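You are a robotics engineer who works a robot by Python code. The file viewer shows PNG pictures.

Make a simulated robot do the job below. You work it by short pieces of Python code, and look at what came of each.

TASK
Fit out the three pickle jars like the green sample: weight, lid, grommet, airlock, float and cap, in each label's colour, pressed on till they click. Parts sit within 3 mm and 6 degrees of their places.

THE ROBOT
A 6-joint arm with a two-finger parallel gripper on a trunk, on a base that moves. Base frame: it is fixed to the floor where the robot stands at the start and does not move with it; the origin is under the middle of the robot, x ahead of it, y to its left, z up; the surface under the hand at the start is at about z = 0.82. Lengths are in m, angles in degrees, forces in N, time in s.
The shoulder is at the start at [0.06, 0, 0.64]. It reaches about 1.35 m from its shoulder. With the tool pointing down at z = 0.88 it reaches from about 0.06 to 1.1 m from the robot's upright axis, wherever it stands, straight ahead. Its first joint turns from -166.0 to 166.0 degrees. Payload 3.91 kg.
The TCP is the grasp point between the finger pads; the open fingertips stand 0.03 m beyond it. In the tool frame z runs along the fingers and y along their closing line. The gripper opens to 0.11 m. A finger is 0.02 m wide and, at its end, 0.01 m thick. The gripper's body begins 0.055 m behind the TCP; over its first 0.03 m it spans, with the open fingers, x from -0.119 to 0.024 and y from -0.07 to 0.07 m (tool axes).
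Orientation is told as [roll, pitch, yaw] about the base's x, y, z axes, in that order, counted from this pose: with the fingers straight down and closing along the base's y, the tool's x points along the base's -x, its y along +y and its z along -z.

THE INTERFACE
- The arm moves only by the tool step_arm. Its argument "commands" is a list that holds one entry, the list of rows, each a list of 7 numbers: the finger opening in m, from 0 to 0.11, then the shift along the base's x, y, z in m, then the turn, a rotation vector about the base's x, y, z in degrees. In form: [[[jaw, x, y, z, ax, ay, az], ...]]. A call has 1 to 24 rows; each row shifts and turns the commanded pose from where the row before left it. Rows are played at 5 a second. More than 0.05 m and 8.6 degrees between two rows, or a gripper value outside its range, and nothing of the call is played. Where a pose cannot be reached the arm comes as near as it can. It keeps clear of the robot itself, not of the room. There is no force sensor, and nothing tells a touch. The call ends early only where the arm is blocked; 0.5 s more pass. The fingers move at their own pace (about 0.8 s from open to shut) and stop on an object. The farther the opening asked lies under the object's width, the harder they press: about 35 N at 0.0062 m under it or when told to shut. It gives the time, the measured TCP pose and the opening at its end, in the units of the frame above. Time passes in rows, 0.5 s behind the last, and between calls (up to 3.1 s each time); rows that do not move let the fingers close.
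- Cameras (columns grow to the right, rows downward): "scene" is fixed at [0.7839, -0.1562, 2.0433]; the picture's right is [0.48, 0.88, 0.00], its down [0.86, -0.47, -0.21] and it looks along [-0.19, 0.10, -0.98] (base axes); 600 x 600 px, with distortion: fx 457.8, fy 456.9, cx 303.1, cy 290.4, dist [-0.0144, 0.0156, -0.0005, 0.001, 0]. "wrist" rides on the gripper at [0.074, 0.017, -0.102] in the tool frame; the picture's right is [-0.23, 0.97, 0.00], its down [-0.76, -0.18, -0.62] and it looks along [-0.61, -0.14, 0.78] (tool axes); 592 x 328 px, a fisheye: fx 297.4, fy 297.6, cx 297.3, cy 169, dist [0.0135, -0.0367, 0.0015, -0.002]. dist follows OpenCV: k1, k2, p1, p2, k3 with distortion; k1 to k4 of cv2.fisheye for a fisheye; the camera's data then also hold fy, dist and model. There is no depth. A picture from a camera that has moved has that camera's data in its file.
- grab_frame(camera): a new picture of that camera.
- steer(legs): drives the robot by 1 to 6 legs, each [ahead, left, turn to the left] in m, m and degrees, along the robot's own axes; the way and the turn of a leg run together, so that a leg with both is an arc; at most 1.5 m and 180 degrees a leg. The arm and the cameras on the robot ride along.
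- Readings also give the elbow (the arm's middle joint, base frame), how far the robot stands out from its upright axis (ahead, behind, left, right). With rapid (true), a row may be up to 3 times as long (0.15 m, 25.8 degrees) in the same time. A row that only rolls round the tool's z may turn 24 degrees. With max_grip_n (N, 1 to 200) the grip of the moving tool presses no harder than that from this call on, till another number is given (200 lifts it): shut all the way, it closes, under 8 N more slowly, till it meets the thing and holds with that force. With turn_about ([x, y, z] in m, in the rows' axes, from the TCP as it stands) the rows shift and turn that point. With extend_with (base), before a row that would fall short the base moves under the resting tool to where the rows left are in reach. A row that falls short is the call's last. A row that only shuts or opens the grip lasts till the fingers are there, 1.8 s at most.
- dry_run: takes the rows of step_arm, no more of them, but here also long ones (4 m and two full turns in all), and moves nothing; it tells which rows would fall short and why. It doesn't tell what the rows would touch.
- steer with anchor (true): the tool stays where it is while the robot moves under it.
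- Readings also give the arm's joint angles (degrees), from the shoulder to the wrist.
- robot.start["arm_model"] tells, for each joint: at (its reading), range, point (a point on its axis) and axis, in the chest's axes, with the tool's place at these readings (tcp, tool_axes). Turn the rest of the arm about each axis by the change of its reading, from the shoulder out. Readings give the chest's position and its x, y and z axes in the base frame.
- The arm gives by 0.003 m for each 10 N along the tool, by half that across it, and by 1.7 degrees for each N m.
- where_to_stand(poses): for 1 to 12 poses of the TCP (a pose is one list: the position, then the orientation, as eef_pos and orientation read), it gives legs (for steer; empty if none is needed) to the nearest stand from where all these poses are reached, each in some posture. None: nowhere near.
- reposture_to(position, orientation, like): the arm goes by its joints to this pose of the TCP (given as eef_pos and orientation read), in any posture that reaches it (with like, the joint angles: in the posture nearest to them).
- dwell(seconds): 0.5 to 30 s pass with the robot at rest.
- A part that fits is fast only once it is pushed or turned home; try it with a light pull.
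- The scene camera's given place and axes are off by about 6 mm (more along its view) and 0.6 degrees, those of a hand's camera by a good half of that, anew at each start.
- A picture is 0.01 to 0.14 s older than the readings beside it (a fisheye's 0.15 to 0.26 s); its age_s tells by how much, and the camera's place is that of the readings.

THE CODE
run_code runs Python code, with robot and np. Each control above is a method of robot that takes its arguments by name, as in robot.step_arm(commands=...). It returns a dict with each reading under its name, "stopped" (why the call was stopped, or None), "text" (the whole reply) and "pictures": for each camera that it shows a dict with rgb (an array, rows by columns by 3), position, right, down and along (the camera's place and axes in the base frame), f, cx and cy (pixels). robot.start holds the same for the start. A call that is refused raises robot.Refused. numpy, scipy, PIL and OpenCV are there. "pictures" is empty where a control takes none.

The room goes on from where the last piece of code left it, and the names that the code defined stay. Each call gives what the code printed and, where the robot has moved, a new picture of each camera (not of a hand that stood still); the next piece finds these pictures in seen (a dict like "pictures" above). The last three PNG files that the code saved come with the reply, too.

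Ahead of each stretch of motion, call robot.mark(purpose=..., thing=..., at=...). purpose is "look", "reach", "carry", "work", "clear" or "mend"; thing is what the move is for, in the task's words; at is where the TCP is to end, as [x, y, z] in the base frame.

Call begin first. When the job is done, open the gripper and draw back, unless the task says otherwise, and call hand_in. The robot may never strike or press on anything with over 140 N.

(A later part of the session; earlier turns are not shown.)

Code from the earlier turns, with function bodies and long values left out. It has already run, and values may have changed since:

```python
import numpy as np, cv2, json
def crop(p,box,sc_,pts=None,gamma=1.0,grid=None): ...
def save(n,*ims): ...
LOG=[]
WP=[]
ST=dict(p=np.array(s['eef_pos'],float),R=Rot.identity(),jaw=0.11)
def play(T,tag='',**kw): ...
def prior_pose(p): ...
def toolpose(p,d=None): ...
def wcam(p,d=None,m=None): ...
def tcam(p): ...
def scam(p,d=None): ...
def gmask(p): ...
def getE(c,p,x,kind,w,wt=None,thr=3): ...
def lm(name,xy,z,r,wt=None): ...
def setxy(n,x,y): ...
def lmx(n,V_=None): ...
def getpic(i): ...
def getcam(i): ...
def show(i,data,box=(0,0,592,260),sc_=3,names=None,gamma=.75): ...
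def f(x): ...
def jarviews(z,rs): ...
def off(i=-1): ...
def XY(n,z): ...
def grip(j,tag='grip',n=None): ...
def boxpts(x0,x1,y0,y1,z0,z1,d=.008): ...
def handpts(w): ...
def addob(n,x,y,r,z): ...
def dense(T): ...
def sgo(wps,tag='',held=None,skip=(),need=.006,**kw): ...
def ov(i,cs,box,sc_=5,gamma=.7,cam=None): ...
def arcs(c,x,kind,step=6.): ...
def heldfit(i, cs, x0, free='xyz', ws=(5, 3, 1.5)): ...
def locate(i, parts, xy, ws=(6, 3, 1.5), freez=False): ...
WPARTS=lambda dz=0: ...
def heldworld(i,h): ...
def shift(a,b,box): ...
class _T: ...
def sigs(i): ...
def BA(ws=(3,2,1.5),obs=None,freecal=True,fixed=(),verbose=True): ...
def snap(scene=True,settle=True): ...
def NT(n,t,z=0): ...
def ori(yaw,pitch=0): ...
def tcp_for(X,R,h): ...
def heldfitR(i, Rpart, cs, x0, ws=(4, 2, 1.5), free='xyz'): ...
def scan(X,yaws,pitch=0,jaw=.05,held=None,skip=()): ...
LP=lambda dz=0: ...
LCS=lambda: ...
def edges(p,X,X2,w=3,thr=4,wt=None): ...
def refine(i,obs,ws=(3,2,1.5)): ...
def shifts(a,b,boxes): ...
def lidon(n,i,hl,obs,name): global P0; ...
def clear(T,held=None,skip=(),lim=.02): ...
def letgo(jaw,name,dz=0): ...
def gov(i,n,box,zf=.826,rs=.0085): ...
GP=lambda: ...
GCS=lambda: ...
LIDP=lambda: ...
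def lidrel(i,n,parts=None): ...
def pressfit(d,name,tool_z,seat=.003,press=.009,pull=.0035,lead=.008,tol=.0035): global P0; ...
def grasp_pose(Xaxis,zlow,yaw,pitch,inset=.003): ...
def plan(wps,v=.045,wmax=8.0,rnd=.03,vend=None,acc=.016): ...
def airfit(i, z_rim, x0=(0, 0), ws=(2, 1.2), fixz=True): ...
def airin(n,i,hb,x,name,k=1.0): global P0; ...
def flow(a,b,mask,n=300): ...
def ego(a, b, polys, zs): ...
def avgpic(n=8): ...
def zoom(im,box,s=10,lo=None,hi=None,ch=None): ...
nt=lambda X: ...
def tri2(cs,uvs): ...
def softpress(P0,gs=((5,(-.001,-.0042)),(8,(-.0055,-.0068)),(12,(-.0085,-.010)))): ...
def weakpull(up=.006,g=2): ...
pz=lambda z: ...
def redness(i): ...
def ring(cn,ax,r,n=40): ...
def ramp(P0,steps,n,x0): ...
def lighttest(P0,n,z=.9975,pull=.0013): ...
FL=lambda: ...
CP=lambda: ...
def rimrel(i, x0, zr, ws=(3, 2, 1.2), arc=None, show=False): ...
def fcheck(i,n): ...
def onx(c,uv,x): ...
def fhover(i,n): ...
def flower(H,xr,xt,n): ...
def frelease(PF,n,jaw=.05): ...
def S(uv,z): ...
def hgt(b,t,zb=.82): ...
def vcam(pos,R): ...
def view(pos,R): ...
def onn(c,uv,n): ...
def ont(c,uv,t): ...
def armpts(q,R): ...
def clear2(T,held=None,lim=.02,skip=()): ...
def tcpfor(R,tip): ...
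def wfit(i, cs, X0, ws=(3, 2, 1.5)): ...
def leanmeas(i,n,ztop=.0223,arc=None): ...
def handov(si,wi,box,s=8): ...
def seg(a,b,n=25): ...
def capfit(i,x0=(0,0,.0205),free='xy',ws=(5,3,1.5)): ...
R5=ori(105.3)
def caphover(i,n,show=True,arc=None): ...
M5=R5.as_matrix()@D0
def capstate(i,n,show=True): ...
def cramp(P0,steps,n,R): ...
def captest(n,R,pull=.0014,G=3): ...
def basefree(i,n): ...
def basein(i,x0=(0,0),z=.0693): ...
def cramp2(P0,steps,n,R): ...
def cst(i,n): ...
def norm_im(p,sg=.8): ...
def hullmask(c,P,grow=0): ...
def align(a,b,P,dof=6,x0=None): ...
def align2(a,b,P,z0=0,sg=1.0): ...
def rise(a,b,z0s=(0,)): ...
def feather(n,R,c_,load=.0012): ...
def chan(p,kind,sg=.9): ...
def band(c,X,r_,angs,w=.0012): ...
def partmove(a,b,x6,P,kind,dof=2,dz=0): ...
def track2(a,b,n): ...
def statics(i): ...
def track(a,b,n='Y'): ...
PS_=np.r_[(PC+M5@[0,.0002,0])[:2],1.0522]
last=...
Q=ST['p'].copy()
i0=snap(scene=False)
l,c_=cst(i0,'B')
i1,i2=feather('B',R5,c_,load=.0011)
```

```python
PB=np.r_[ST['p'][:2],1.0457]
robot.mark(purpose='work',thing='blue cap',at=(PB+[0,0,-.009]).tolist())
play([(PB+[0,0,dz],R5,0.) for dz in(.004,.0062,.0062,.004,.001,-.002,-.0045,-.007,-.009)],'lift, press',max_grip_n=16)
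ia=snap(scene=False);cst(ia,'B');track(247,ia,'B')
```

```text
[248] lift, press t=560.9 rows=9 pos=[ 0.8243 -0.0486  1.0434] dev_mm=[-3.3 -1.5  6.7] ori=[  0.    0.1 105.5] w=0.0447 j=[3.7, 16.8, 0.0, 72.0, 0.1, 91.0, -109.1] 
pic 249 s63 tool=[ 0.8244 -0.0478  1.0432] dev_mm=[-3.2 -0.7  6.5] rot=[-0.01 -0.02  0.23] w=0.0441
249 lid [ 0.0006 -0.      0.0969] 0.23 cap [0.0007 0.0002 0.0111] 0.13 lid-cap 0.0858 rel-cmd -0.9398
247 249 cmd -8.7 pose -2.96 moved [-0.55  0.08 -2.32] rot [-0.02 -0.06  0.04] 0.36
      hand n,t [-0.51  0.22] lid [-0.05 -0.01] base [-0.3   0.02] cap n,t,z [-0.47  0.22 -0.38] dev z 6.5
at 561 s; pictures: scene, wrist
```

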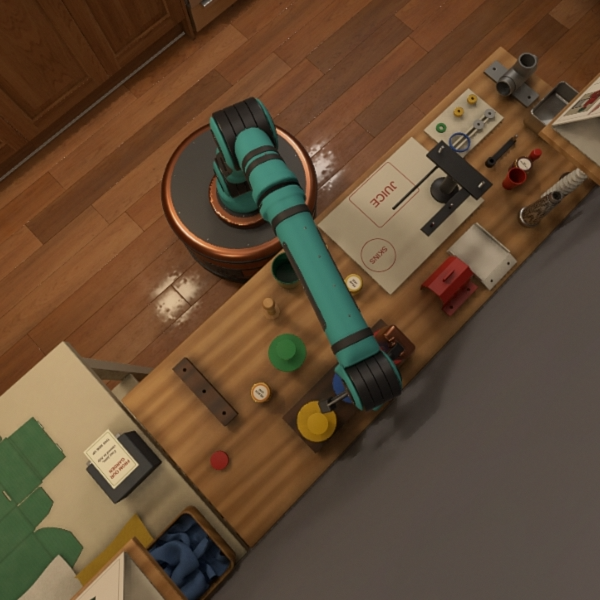

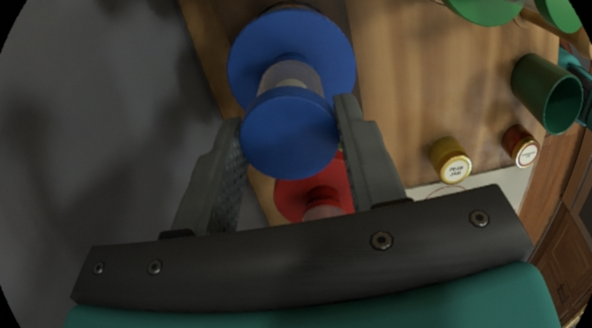

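```python
play([(PB+[0,0,dz],R5,0.) for dz in(-.0099,-.0108)],'press')
ib=snap(scene=False);cst(ib,'B');track(ia,ib,'B')
Q=ST['p'].copy()
play([(Q,R5,.05),(Q,R5,.05)],'open');i0=snap(scene=False);l,c_=cst(i0,'B');track(246,i0,'B')
```

```text
[249] press t=562.0 rows=2 pos=[ 0.8253 -0.0494  1.0417] dev_mm=[-2.3 -2.3  6.8] ori=[  0.    0.1 105.5] w=0.0445 j=[3.6, 16.8, 0.0, 72.2, 0.1, 90.8, -109.1] 
pic 250 s63 tool=[ 0.825  -0.049   1.0419] dev_mm=[-2.6 -1.9  7. ] rot=[-0.08  0.02  0.17] w=0.044
250 lid [ 0.0006 -0.0001  0.0953] 0.23 cap [0.0008 0.0002 0.0091] 0.13 lid-cap 0.0862 rel-cmd -0.9396
249 250 cmd -1.8 pose -1.35 moved [-0.13  0.13 -1.9 ] rot [-0.03 -0.02  0.01] 0.38
      hand n,t [-0.09  0.16] lid [-0.01 -0.01] base [-0.01  0.09] cap n,t,z [-0.08  0.03  0.17] dev z 7.0
[250] open t=563.2 rows=2 pos=[ 0.8245 -0.0498  1.0361] dev_mm=[-3.1 -2.7  1.2] ori=[  0.2  -0.1 105.5] w=0.0527 j=[3.7, 16.7, 0.0, 73.0, 0.1, 90.2, -109.2] 
pic 251 s63 tool=[ 0.8249 -0.0495  1.0352] dev_mm=[-2.7 -2.4  0.3] rot=[0.04 0.24 0.14] w=0.0515
251 lid [ 0.0002 -0.0003  0.0882] 0.15 cap [0.0004 0.0001 0.0025] 0.14 lid-cap 0.0857 rel-cmd -0.9467
246 251 cmd -10.5 pose -10.12 moved [-1.08  0.21 -9.83] rot [-0.21 -0.06  0.03] 1.33
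      hand n,t [-0.99  0.48] lid [-0.06  0.18] base [-0.45  0.63] cap n,t,z [-0.36  0.62  0.32] dev z 0.3
at 564 s; pictures: scene, wrist
```

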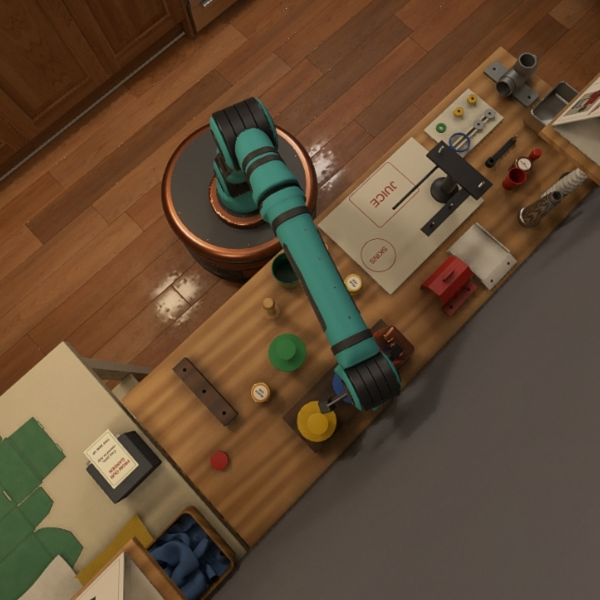

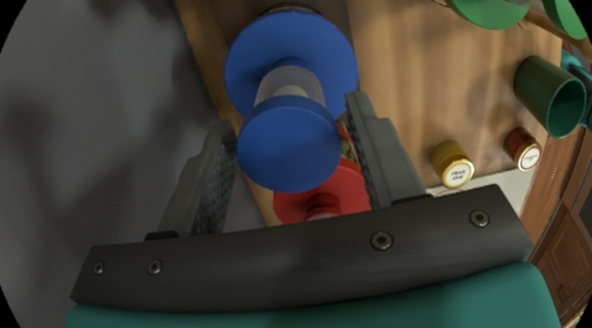

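```python
i1,i2=feather('B',R5,c_,load=.0011)
track(i0,i1,'B');track(i1,i2,'B')
```

```text
[251] lightgrip t=565.5 rows=2 pos=[ 0.8248 -0.0491  1.0352] dev_mm=[-3.  -2.1  0.3] ori=[ -0.1   0.1 105.5] w=0.0447 j=[3.6, 16.7, 0.0, 73.0, -0.1, 90.1, -109.1] 
pic 252 s63 tool=[ 0.8249 -0.0482  1.0352] dev_mm=[-3.  -1.1  0.3] rot=[-0.09 -0.07  0.2 ] w=0.0447
252 lid [0.0004 0.0003 0.0886] 0.15 cap [0.001  0.0002 0.0027] 0.15 lid-cap 0.0859 rel-cmd -0.9463
[252] pull t=566.7 rows=3 pos=[ 0.8249 -0.0491  1.0353] dev_mm=[-2.9 -2.1 -0.9] ori=[ -0.1   0.1 105.5] w=0.0447 j=[3.6, 16.7, 0.0, 73.0, -0.1, 90.1, -109.1] 
pic 253 s63 tool=[ 0.8251 -0.0479  1.0357] dev_mm=[-2.8 -0.8 -0.5] rot=[-0.03 -0.05  0.2 ] w=0.0447
253 lid [0.0007 0.0006 0.0891] 0.14 cap [0.001  0.0002 0.0026] 0.19 lid-cap 0.0864 rel-cmd -0.9471
252 253 cmd 1.28 pose 0.51 moved [0.29 0.34 0.48] rot [0.01 0.02 0.02] 0.24
252 253 [('capFar', array([ 0.46, -0.5 ]))]
251 252 cmd 0.0 pose -0.0 moved [0.18 0.6  0.34] rot [-0.12 -0.2   0.01] 0.37
      hand n,t [0.33 0.53] lid [-0.08  0.11] base [0.03 0.04] cap n,t,z [ 0.05 -0.    0.04] dev z 0.3
252 253 cmd 1.28 pose 0.51 moved [0.29 0.34 0.48] rot [0.01 0.02 0.02] 0.24
      hand n,t [0.37 0.25] lid [0.06 0.04] base [0.37 0.45] cap n,t,z [0.34 0.24 0.52] dev z -0.5
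at 567 s; pictures: scene, wrist
```

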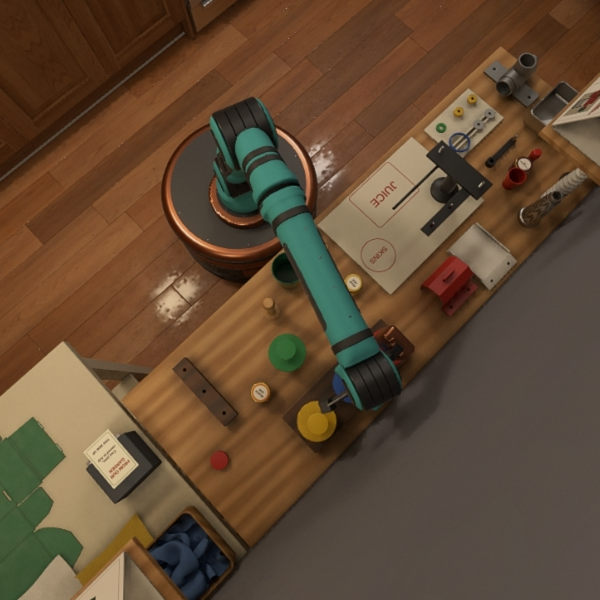

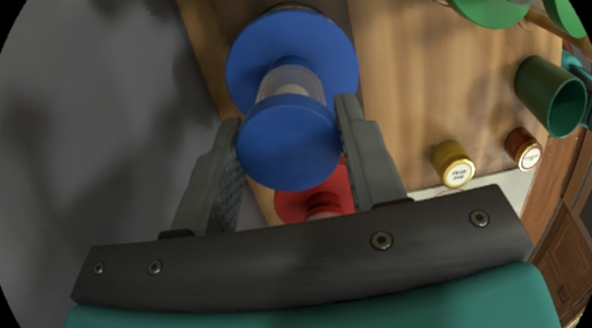

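```python
SB=np.r_[ST['p'][:2],1.0350]     # command height of the seat with this grip
robot.mark(purpose='mend',thing='blue grommet',at=(SB+[0,0,.024]).tolist())
play([(SB+[0,0,dz],R5,0.) for dz in(.002,.004,.008,.014,.020,.024)],'lift clear',max_grip_n=4)
i=snap(scene=False);print(lidrel(i,'B',LIDP()[:3])[1:],capfit(i,(0,0,.0027),'xyz',(3,2,1.5))[::2]);print(basein(252,z=.0622),basein(i,z=.0622))
save('a.png',zoom(WP[i],(250,30,330,95),14))
```

```text
[253] lift clear t=568.9 rows=6 pos=[ 0.8251 -0.0478  1.0584] dev_mm=[-2.7 -0.8 -0.6] ori=[ -0.1   0.  105.5] w=0.0447 j=[3.6, 17.0, 0.0, 70.1, 0.0, 92.7, -109.1] 
pic 254 s63 tool=[ 0.8246 -0.0484  1.0589] dev_mm=[-3.2 -1.4 -0.1] rot=[-0.04 -0.01  0.23] w=0.0447
(array([0.0001, 0.0004, 0.1125]), 0.21) (array([0.0011, 0.0002, 0.0025]), 0.26)
(array([0.0006, 0.0003, 0.0622]), 0.19) (array([0.0005, 0.0003, 0.0622]), 0.2)
at 569 s; pictures: scene, wrist, a.png
```

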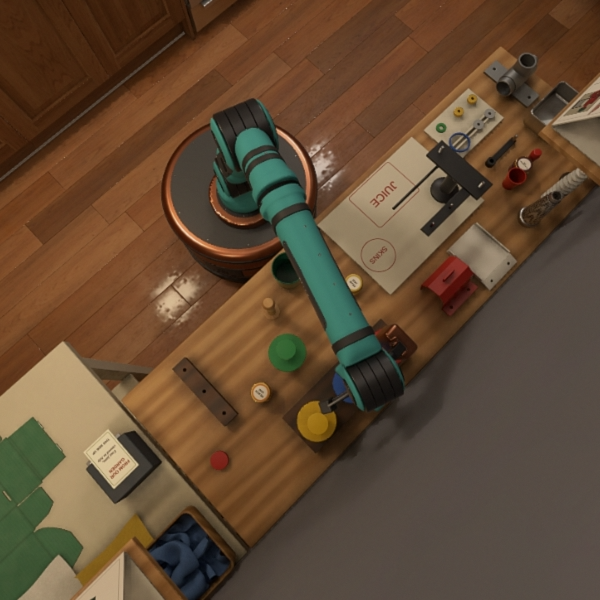

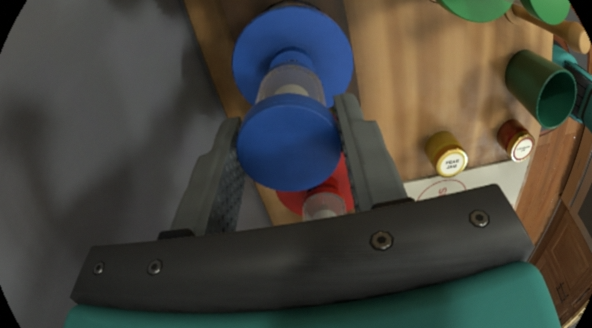

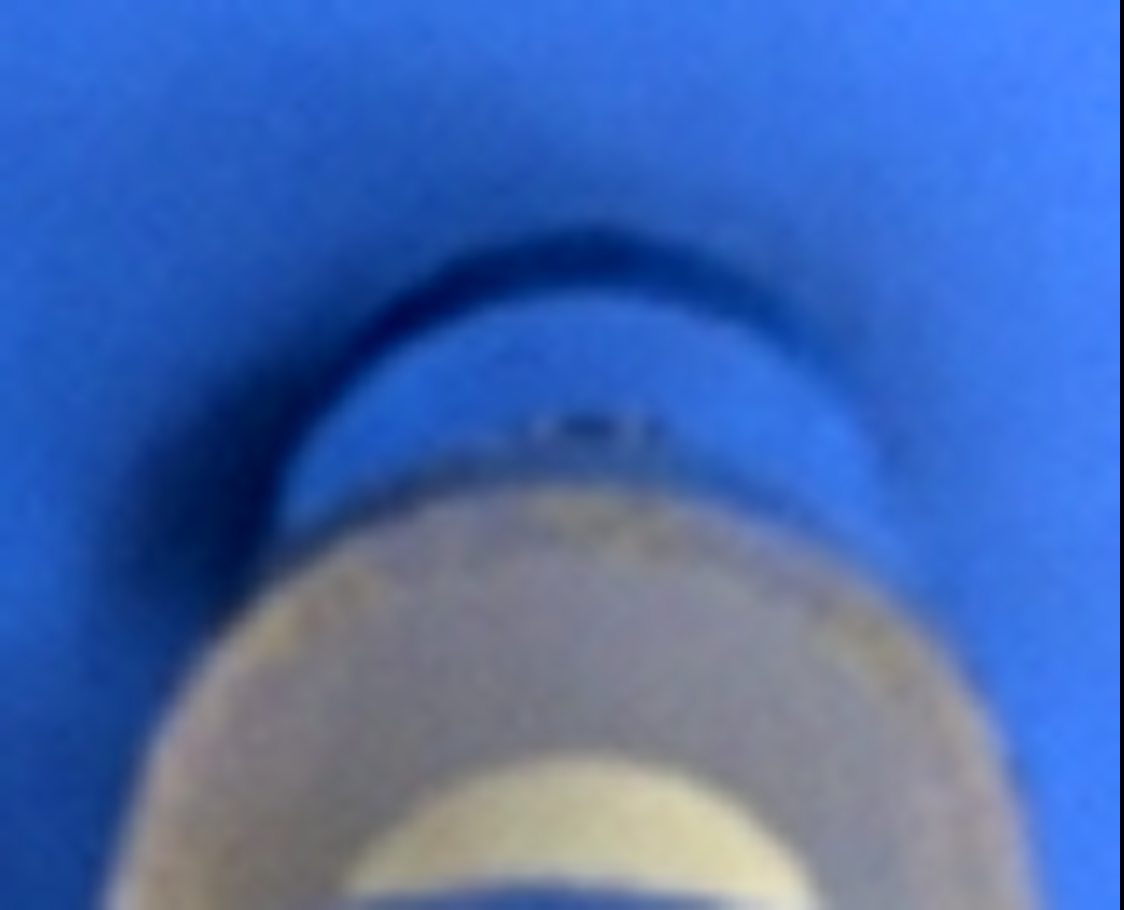

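```python
robot.mark(purpose='mend',thing='blue grommet',at=[0.825,-0.0485,1.0356])
Q=SB+np.array([0,0,0.009])
play([(SB+[0,0,.019],R5,0.),(SB+[0,0,.013],R5,0.),(SB+[0,0,.010],R5,0.),(Q,R5,0.)],'lower',max_grip_n=4)
i=snap(scene=False)
l,c_=cst(i,'B');print(basein(i,z=c_[2]+.0595))
save('a.png',crop(WP[i],(205,5,375,200),5,grid=10,gamma=.9))
```

```text
[254] lower t=570.6 rows=4 pos=[ 0.8249 -0.0488  1.0428] dev_mm=[-2.9 -1.8 -1.2] ori=[ -0.1   0.  105.5] w=0.0447 j=[3.6, 16.7, 0.0, 72.1, 0.0, 91.0, -109.1] 
pic 255 s63 tool=[ 0.8244 -0.0485  1.0428] dev_mm=[-3.5 -1.5 -1.2] rot=[-0.03 -0.06  0.17] w=0.0447
255 lid [ 0.0006 -0.0002  0.0975] 0.23 cap [-0.0039 -0.0015  0.0254] 0.21 lid-cap 0.0722 rel-cmd -0.9465
(array([ 0.0003, -0.0007,  0.0849]), 0.31)
at 571 s; pictures: scene, wrist, a.png
```

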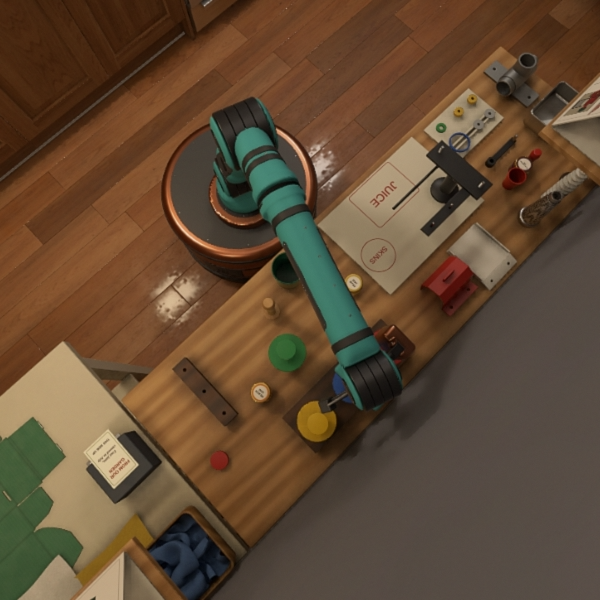

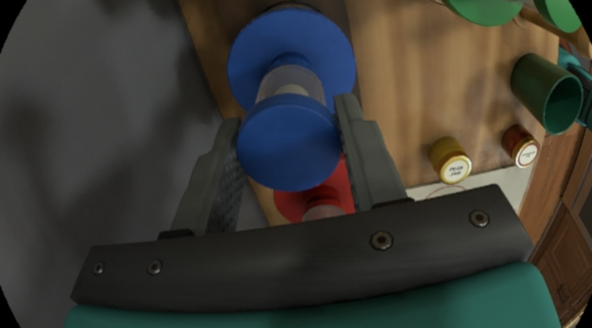

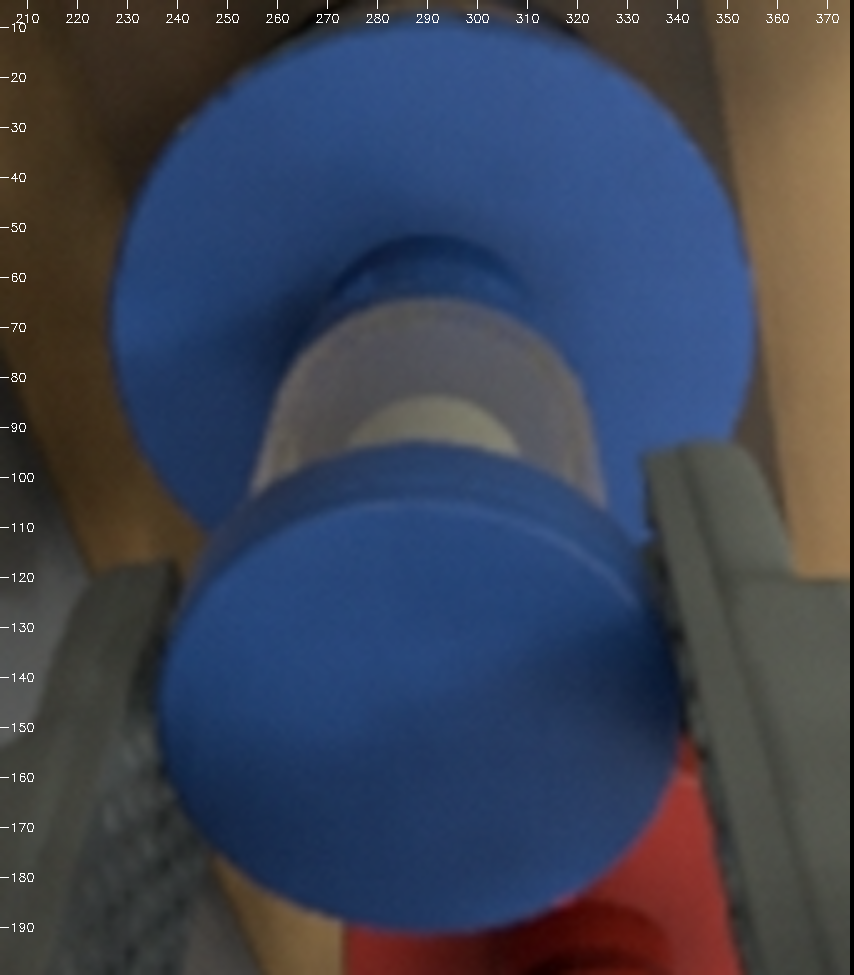

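```python
for k in (254,255):
    print(k,lidrel(k,'B',LIDP()[:3])[1:],capfit(k,(0,0,.0025),'xyz',(3,2,1.5))[::2],basein(k,z=.0622))
print(M5)
```

```text
254 (array([0.0001, 0.0004, 0.1125]), 0.21) (array([0.0011, 0.0002, 0.0025]), 0.25) (array([0.0005, 0.0003, 0.0622]), 0.2)
255 (array([ 0.0006, -0.0002,  0.0975]), 0.23) (array([0.001 , 0.0002, 0.0027]), 0.14) (array([0.0006, 0.0003, 0.0622]), 0.12)
[[ 0.2639 -0.9646  0.    ]
 [-0.9646 -0.2639  0.    ]
 [ 0.      0.     -1.    ]]
at 571 s; pictures: none, as the robot has not moved
```

```python
SB=SB+M5@np.array([0,-0.0005,0])
play([(SB+[0,0,z],R5,0.) for z in (.009,.0075,.0055,.0035,.0018,.0006)],'enter',max_grip_n=4)
i=snap(scene=False)
def st2(k,n,zc=.0025):
    l=lidrel(k,n,LIDP()[:3]);c_=capfit(k,(0,0,zc),'xyz',(3,2,1.5));b=basein(k,z=c_[0][2]+.0595)
    print(k,'lid',l[1],l[2],'cap',c_[0],c_[2],'base',b,'lid-cap',round(l[1][2]-c_[0][2],4));return l[1],c_[0],b[0]
st2(i,'B')
save('a.png',crop(WP[i],(205,5,375,200),5,grid=10,gamma=.9))
```

```text
[255] enter t=572.5 rows=6 pos=[ 0.826  -0.0491  1.0357] dev_mm=[-2.3 -2.2  0.1] ori=[ -0.1   0.1 105.5] w=0.0447 j=[3.6, 16.7, 0.0, 72.8, -0.1, 90.2, -109.1] 
pic 256 s63 tool=[ 0.8255 -0.0483  1.0362] dev_mm=[-2.8 -1.4  0.6] rot=[-0.13 -0.09  0.2 ] w=0.0447
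256 lid [0.0002 0.0008 0.0898] 0.24 cap [0.001  0.0002 0.0027] 0.14 base (array([0.0006, 0.0003, 0.0622]), 0.15) lid-cap 0.0871
at 573 s; pictures: scene, wrist, a.png
```

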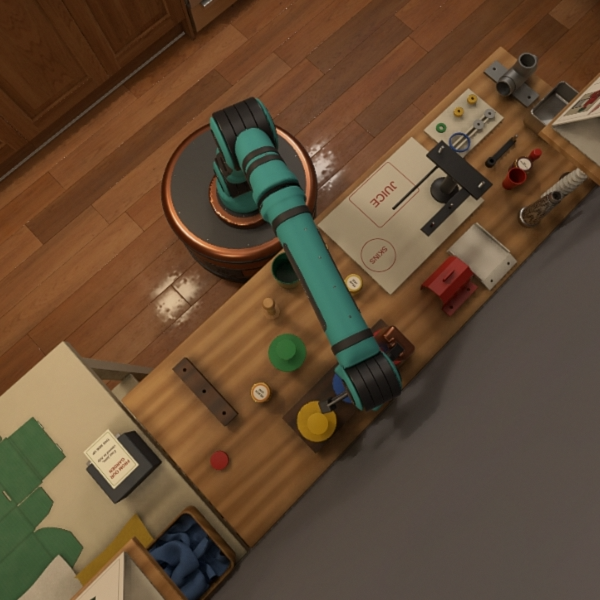

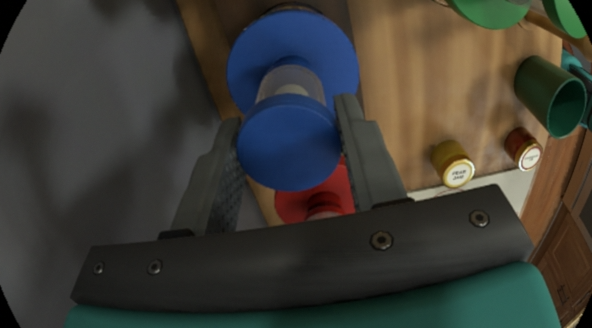

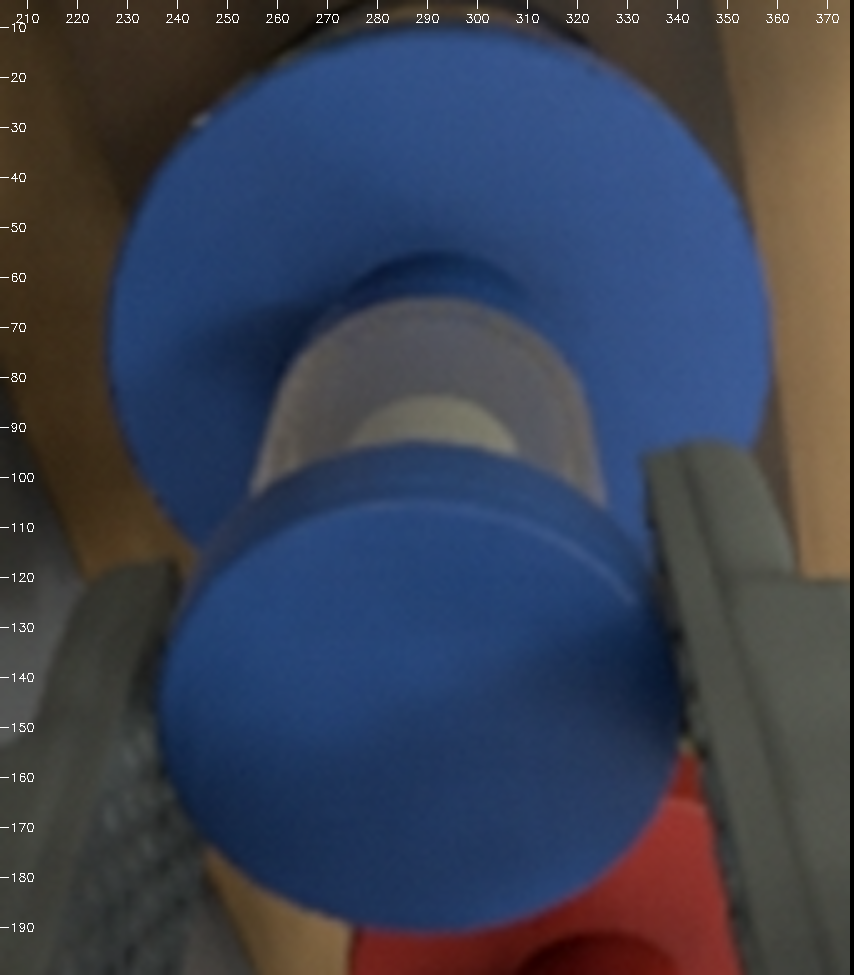

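```python
P0=ST['p'].copy()
PB=np.r_[P0[:2]+(M5@np.array([0.0004,0.0003,0]))[:2],1.0630]
robot.mark(purpose='mend',thing='blue grommet',at=[0.8255,-0.0485,1.068])
T=[(P0,R5,.058),(P0,R5,.058),(P0+[0,0,.004],R5,.058),(P0+[0,0,.014],R5,.058),(P0+[0,0,.026],R5,.058),(PB+[0,0,.007],R5,.058),(PB+[0,0,.009],R5,.05),(PB+[0,0,.009],R5,.02),(PB+[0,0,.008],R5,0.),(PB+[0,0,.007],R5,0.),(PB+[0,0,.006],R5,0.)]
play(T,'over',max_grip_n=30)
i=snap(scene=False)
st2(i,'B',.0355)
save('a.png',crop(WP[i],(205,5,375,200),5,grid=10,gamma=.9))
```

```text
[256] over t=577.4 rows=11 pos=[ 0.8263 -0.0496  1.067 ] dev_mm=[-1.8 -2.2 -2. ] ori=[ -0.1   0.2 105.5] w=0.0001 j=[3.6, 17.1, 0.0, 68.8, -0.2, 93.7, -109.1] 
pic 257 s63 tool=[ 0.8256 -0.0493  1.0676] dev_mm=[-2.6 -1.9 -1.4] rot=[-0.23 -0.12  0.18] w=0.0001
257 lid [-0.0011  0.0008  0.1222] 0.15 cap [0.0002 0.0006 0.0338] 0.12 base (array([-0.0003,  0.0004,  0.0933]), 0.09) lid-cap 0.0884
at 578 s; pictures: scene, wrist, a.png
```

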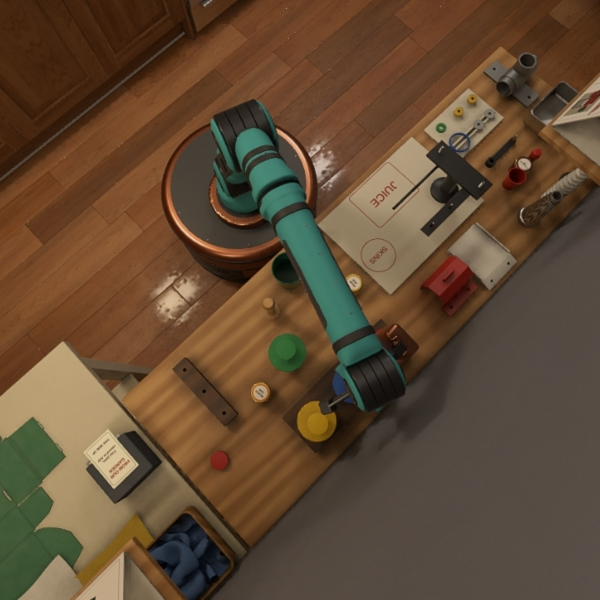

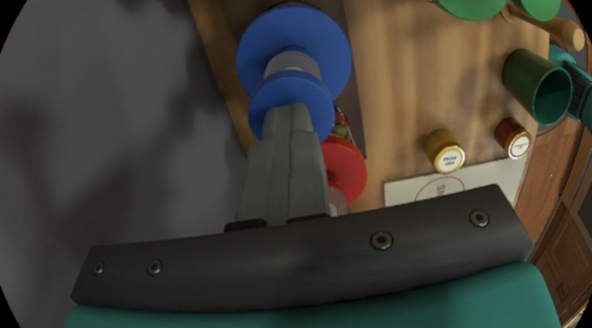

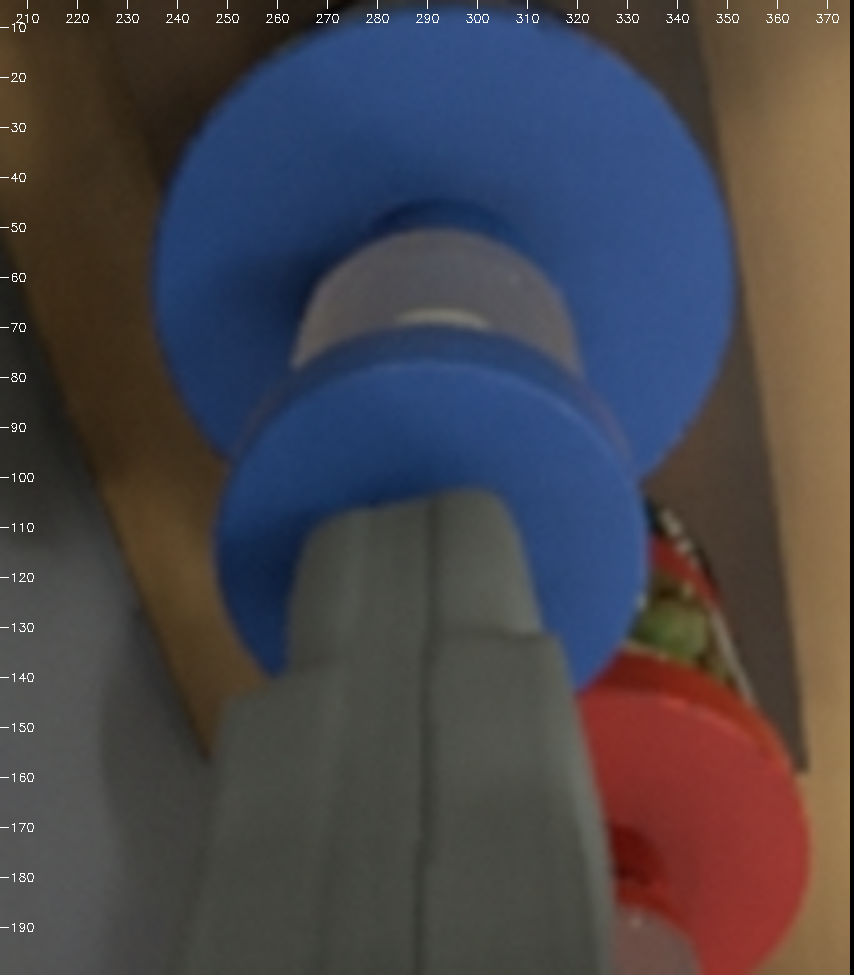

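```python
PB=ST['p'].copy();PB[2]=0
robot.mark(purpose='work',thing='blue grommet',at=[0.8255,-0.0490,1.062])
zs=[1.0665,1.0645,1.063,1.0615,1.060,1.0585,1.057,1.0555,1.0542,1.0533,1.0533,1.0533,1.0533,1.055,1.058,1.061,1.0645,1.068]
play([(PB+[0,0,z],R5,0.) for z in zs],'press')
i=snap(scene=False)
st2(i,'B',.0355)
x=rise(i-1,i)
save('a.png',crop(WP[i],(205,5,375,200),5,grid=10,gamma=.9))
```

```text
[257] press t=581.8 rows=18 pos=[ 0.8252 -0.0498  1.0664] dev_mm=[-2.9 -2.4 -1.6] ori=[  0.    0.  105.5] w=0.0001 j=[3.6, 17.2, 0.0, 68.9, 0.0, 93.8, -109.1] 
pic 258 s63 tool=[ 0.8256 -0.0488  1.0665] dev_mm=[-2.6 -1.4 -1.5] rot=[-0.05  0.06  0.19] w=0.0001
258 lid [0.     0.0006 0.1208] 0.13 cap [0.0008 0.0007 0.0339] 0.13 base (array([0.0006, 0.0003, 0.0934]), 0.07) lid-cap 0.0869
257 258 cmd -1.0 pose -1.12 moved [ 0.02  0.55 -1.37] rot [0.22 0.22 0.  ] 0.52
at 582 s; pictures: scene, wrist, a.png
```

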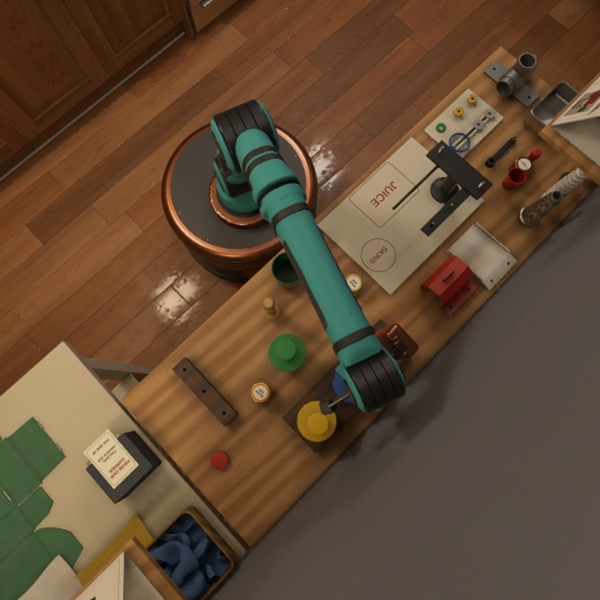

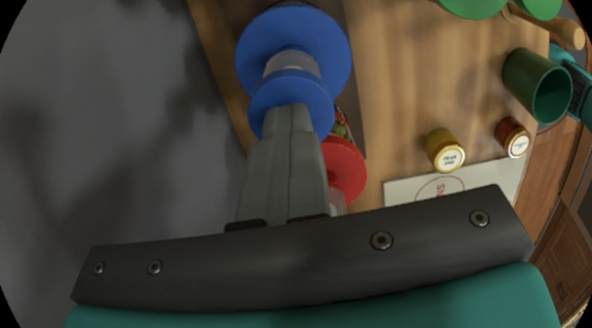

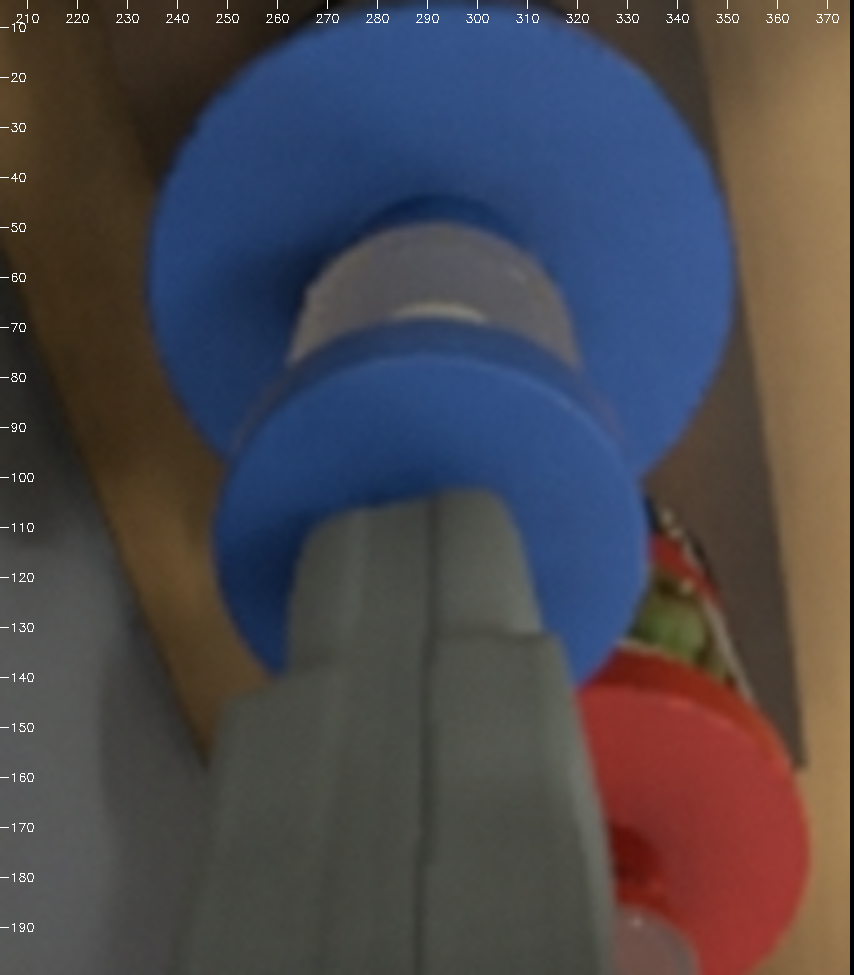

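```python
robot.mark(purpose='work',thing='blue grommet',at=[0.828,-0.048,1.053])
P0=ST['p'].copy();Q=P0+M5@np.array([0.0004,-0.0025,0]);Q[2]=1.0535
play([(P0+[0,0,.001],R5,.03),(P0+[0,0,.001],R5,.058),(np.r_[Q[:2],1.068],R5,.058),(np.r_[Q[:2],1.066],R5,.058),(np.r_[Q[:2],1.061],R5,.058),(np.r_[Q[:2],1.056],R5,.058),(Q,R5,.058)],'beside',max_grip_n=4)
ia=snap(scene=False)
l,c_,b=st2(ia,'B',.0205)
```

```text
[258] beside t=584.5 rows=7 pos=[ 0.8282 -0.0502  1.0532] dev_mm=[-2.4 -3.1 -0.3] ori=[  0.3  -0.1 105.5] w=0.0579 j=[3.7, 17.3, 0.0, 70.2, 0.0, 92.5, -109.1] 
pic 259 s63 tool=[ 0.8277 -0.0493  1.0536] dev_mm=[-2.9 -2.2  0.1] rot=[-0.01  0.21  0.25] w=0.0579
259 lid [-0.0007  0.0026  0.107 ] 0.16 cap [-0.0002  0.0027  0.0206] 0.13 base (array([-0.0003,  0.0023,  0.0801]), 0.09) lid-cap 0.0864
at 585 s; pictures: scene, wrist
```

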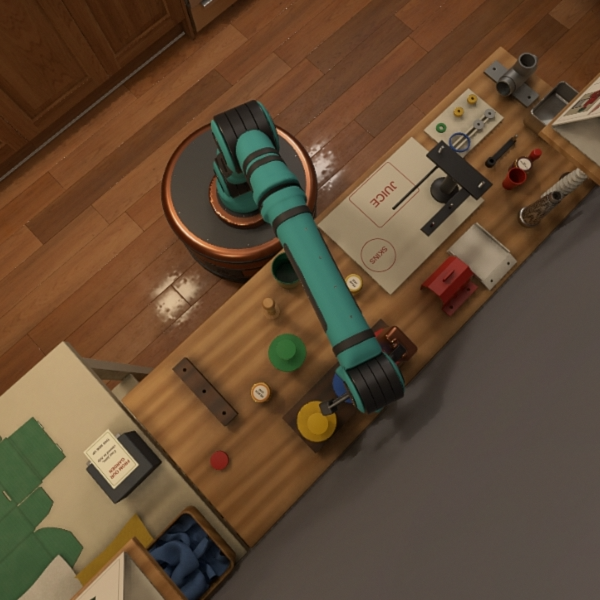

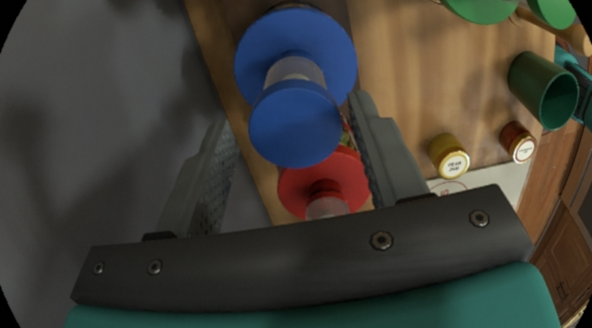

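```python
play([(Q,R5,.053),(Q,R5,.0473),(Q,R5,.0473)],'nudge',max_grip_n=4)
ib=snap(scene=False)
st2(ib,'B',.0205)
track(ia,ib,'B')
```

```text
[259] nudge t=586.9 rows=3 pos=[ 0.827  -0.0475  1.0515] dev_mm=[-3.6 -0.4 -2. ] ori=[  0.    0.2 105.4] w=0.0469 j=[3.6, 17.1, 0.0, 70.5, -0.2, 92.0, -109.0] 
pic 260 s63 tool=[ 0.8272 -0.0482  1.0526] dev_mm=[-3.5 -1.1 -0.9] rot=[-0.28 -0.12  0.11] w=0.0469
260 lid [-0.0004  0.0027  0.1063] 0.19 cap [0.0002 0.0011 0.0202] 0.21 base (array([-0.0001,  0.0018,  0.0797]), 0.15) lid-cap 0.0861
259 260 cmd 0.0 pose -1.0 moved [-0.59  0.71 -0.5 ] rot [-0.25 -0.33 -0.01] 0.53
      hand n,t [-0.38  0.84] lid [-0.05 -0.03] base [0.42 0.03] cap n,t,z [ 1.1   0.26 -0.14] dev z -0.9
at 587 s; pictures: scene, wrist
```

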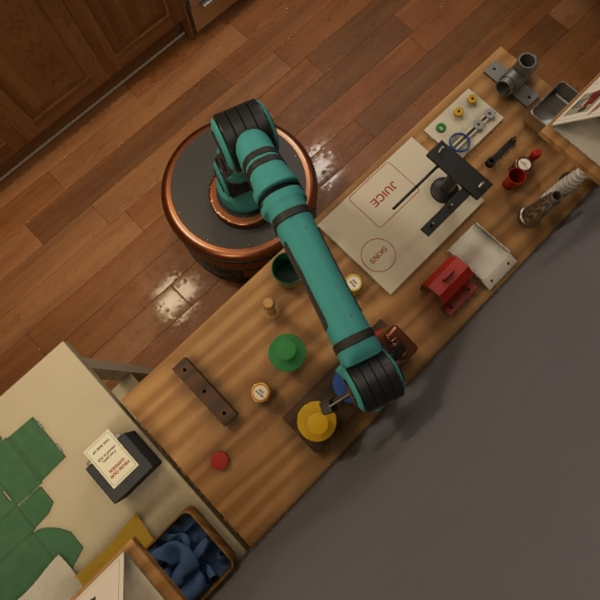

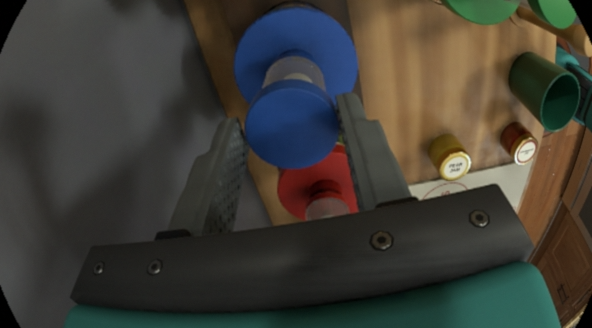

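```python
Q2=Q+M5@np.array([0,0.0023,0])
play([(Q2,R5,.052),(Q2,R5,.0475),(Q2,R5,0.)],'lightgrip',max_grip_n=4)
i1=snap(scene=False);st2(i1,'B',.0205)
play([(Q2+[0,0,.0021*f_],R5,0.) for f_ in (.35,.7,1)],'pull')
i2=snap(scene=False);st2(i2,'B',.0205)
track(i1,i2,'B')
```

```text
[260] lightgrip t=588.4 rows=3 pos=[ 0.8252 -0.0484  1.0529] dev_mm=[-3.2 -0.7 -0.6] ori=[  0.1   0.2 105.4] w=0.0446 j=[3.6, 17.0, 0.0, 70.7, -0.2, 92.2, -109.1] 
pic 261 s63 tool=[ 0.8255 -0.0486  1.0533] dev_mm=[-3.  -0.9 -0.2] rot=[-0.21  0.03  0.13] w=0.0446
261 lid [-0.0008  0.0007  0.1069] 0.25 cap [0.0001 0.0003 0.0205] 0.13 base (array([-0.0003,  0.0002,  0.08  ]), 0.07) lid-cap 0.0864
[261] pull t=590.0 rows=3 pos=[ 0.8278 -0.0499  1.0557] dev_mm=[-0.6 -2.2  0.1] ori=[  0.1   0.2 105.4] w=0.0446 j=[3.7, 17.0, 0.0, 70.4, -0.2, 92.4, -109.1] 
pic 262 s63 tool=[ 0.8271 -0.0493  1.0556] dev_mm=[-1.3 -1.6 -0. ] rot=[-0.2   0.05  0.1 ] w=0.0446
262 lid [-0.0008  0.0007  0.1084] 0.24 cap [0.0001 0.0003 0.0205] 0.13 base (array([-0.0003,  0.0002,  0.08  ]), 0.11) lid-cap 0.0879
261 262 cmd 2.1 pose 2.32 moved [0.15 0.14 1.58] rot [-0.    0.02  0.02] 0.41
      hand n,t [0.18 0.09] lid [0.04 0.06] base [0.26 0.51] cap n,t,z [0.16 0.13 1.5 ] dev z -0.0
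at 591 s; pictures: scene, wrist
```

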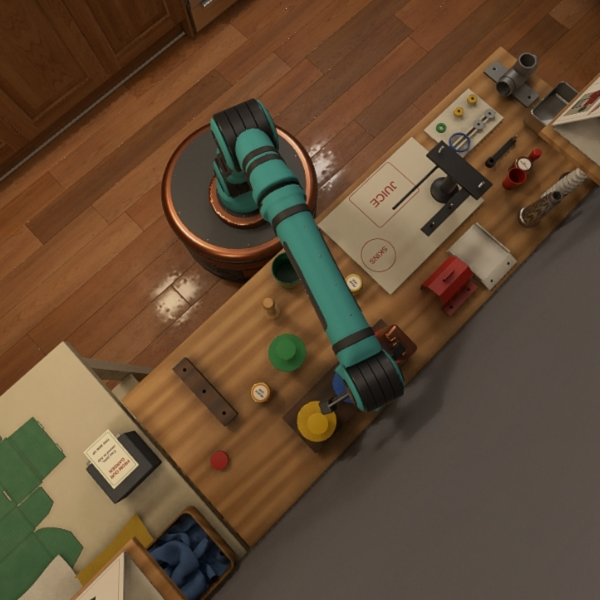

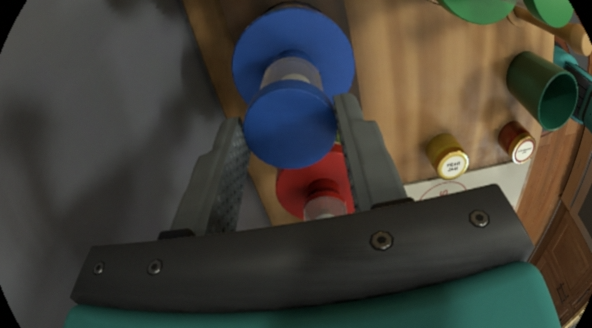

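```python
print(LOG[-1].keys())
for k,e in enumerate(LOG):
    if e.get('tag')=='rest': continue
    if e['t']<120: continue
    n_,t_=nt(e['cp'])[:2]
    print(k,e['t'],e.get('tag'),'n%.4f t%.4f z%.4f'%(n_,t_,e['cp'][2]),'dz%.1f'%((e['pos'][2]-e['cp'][2])*1e3),'w',e['w'],'o',np.round(e['ori'],0).astype(int).tolist())
```

```text
dict_keys(['tag', 'pos', 'ori', 'w', 'cp', 'cR', 'jaw', 'j', 't'])
Traceback (most recent call last):
  File "code267", line 5, in <module>
    n_,t_=nt(e['cp'])[:2]
    ^^^^^
ValueError: not enough values to unpack (expected 2, got 1)
at 591 s; pictures: none, as the robot has not moved
```

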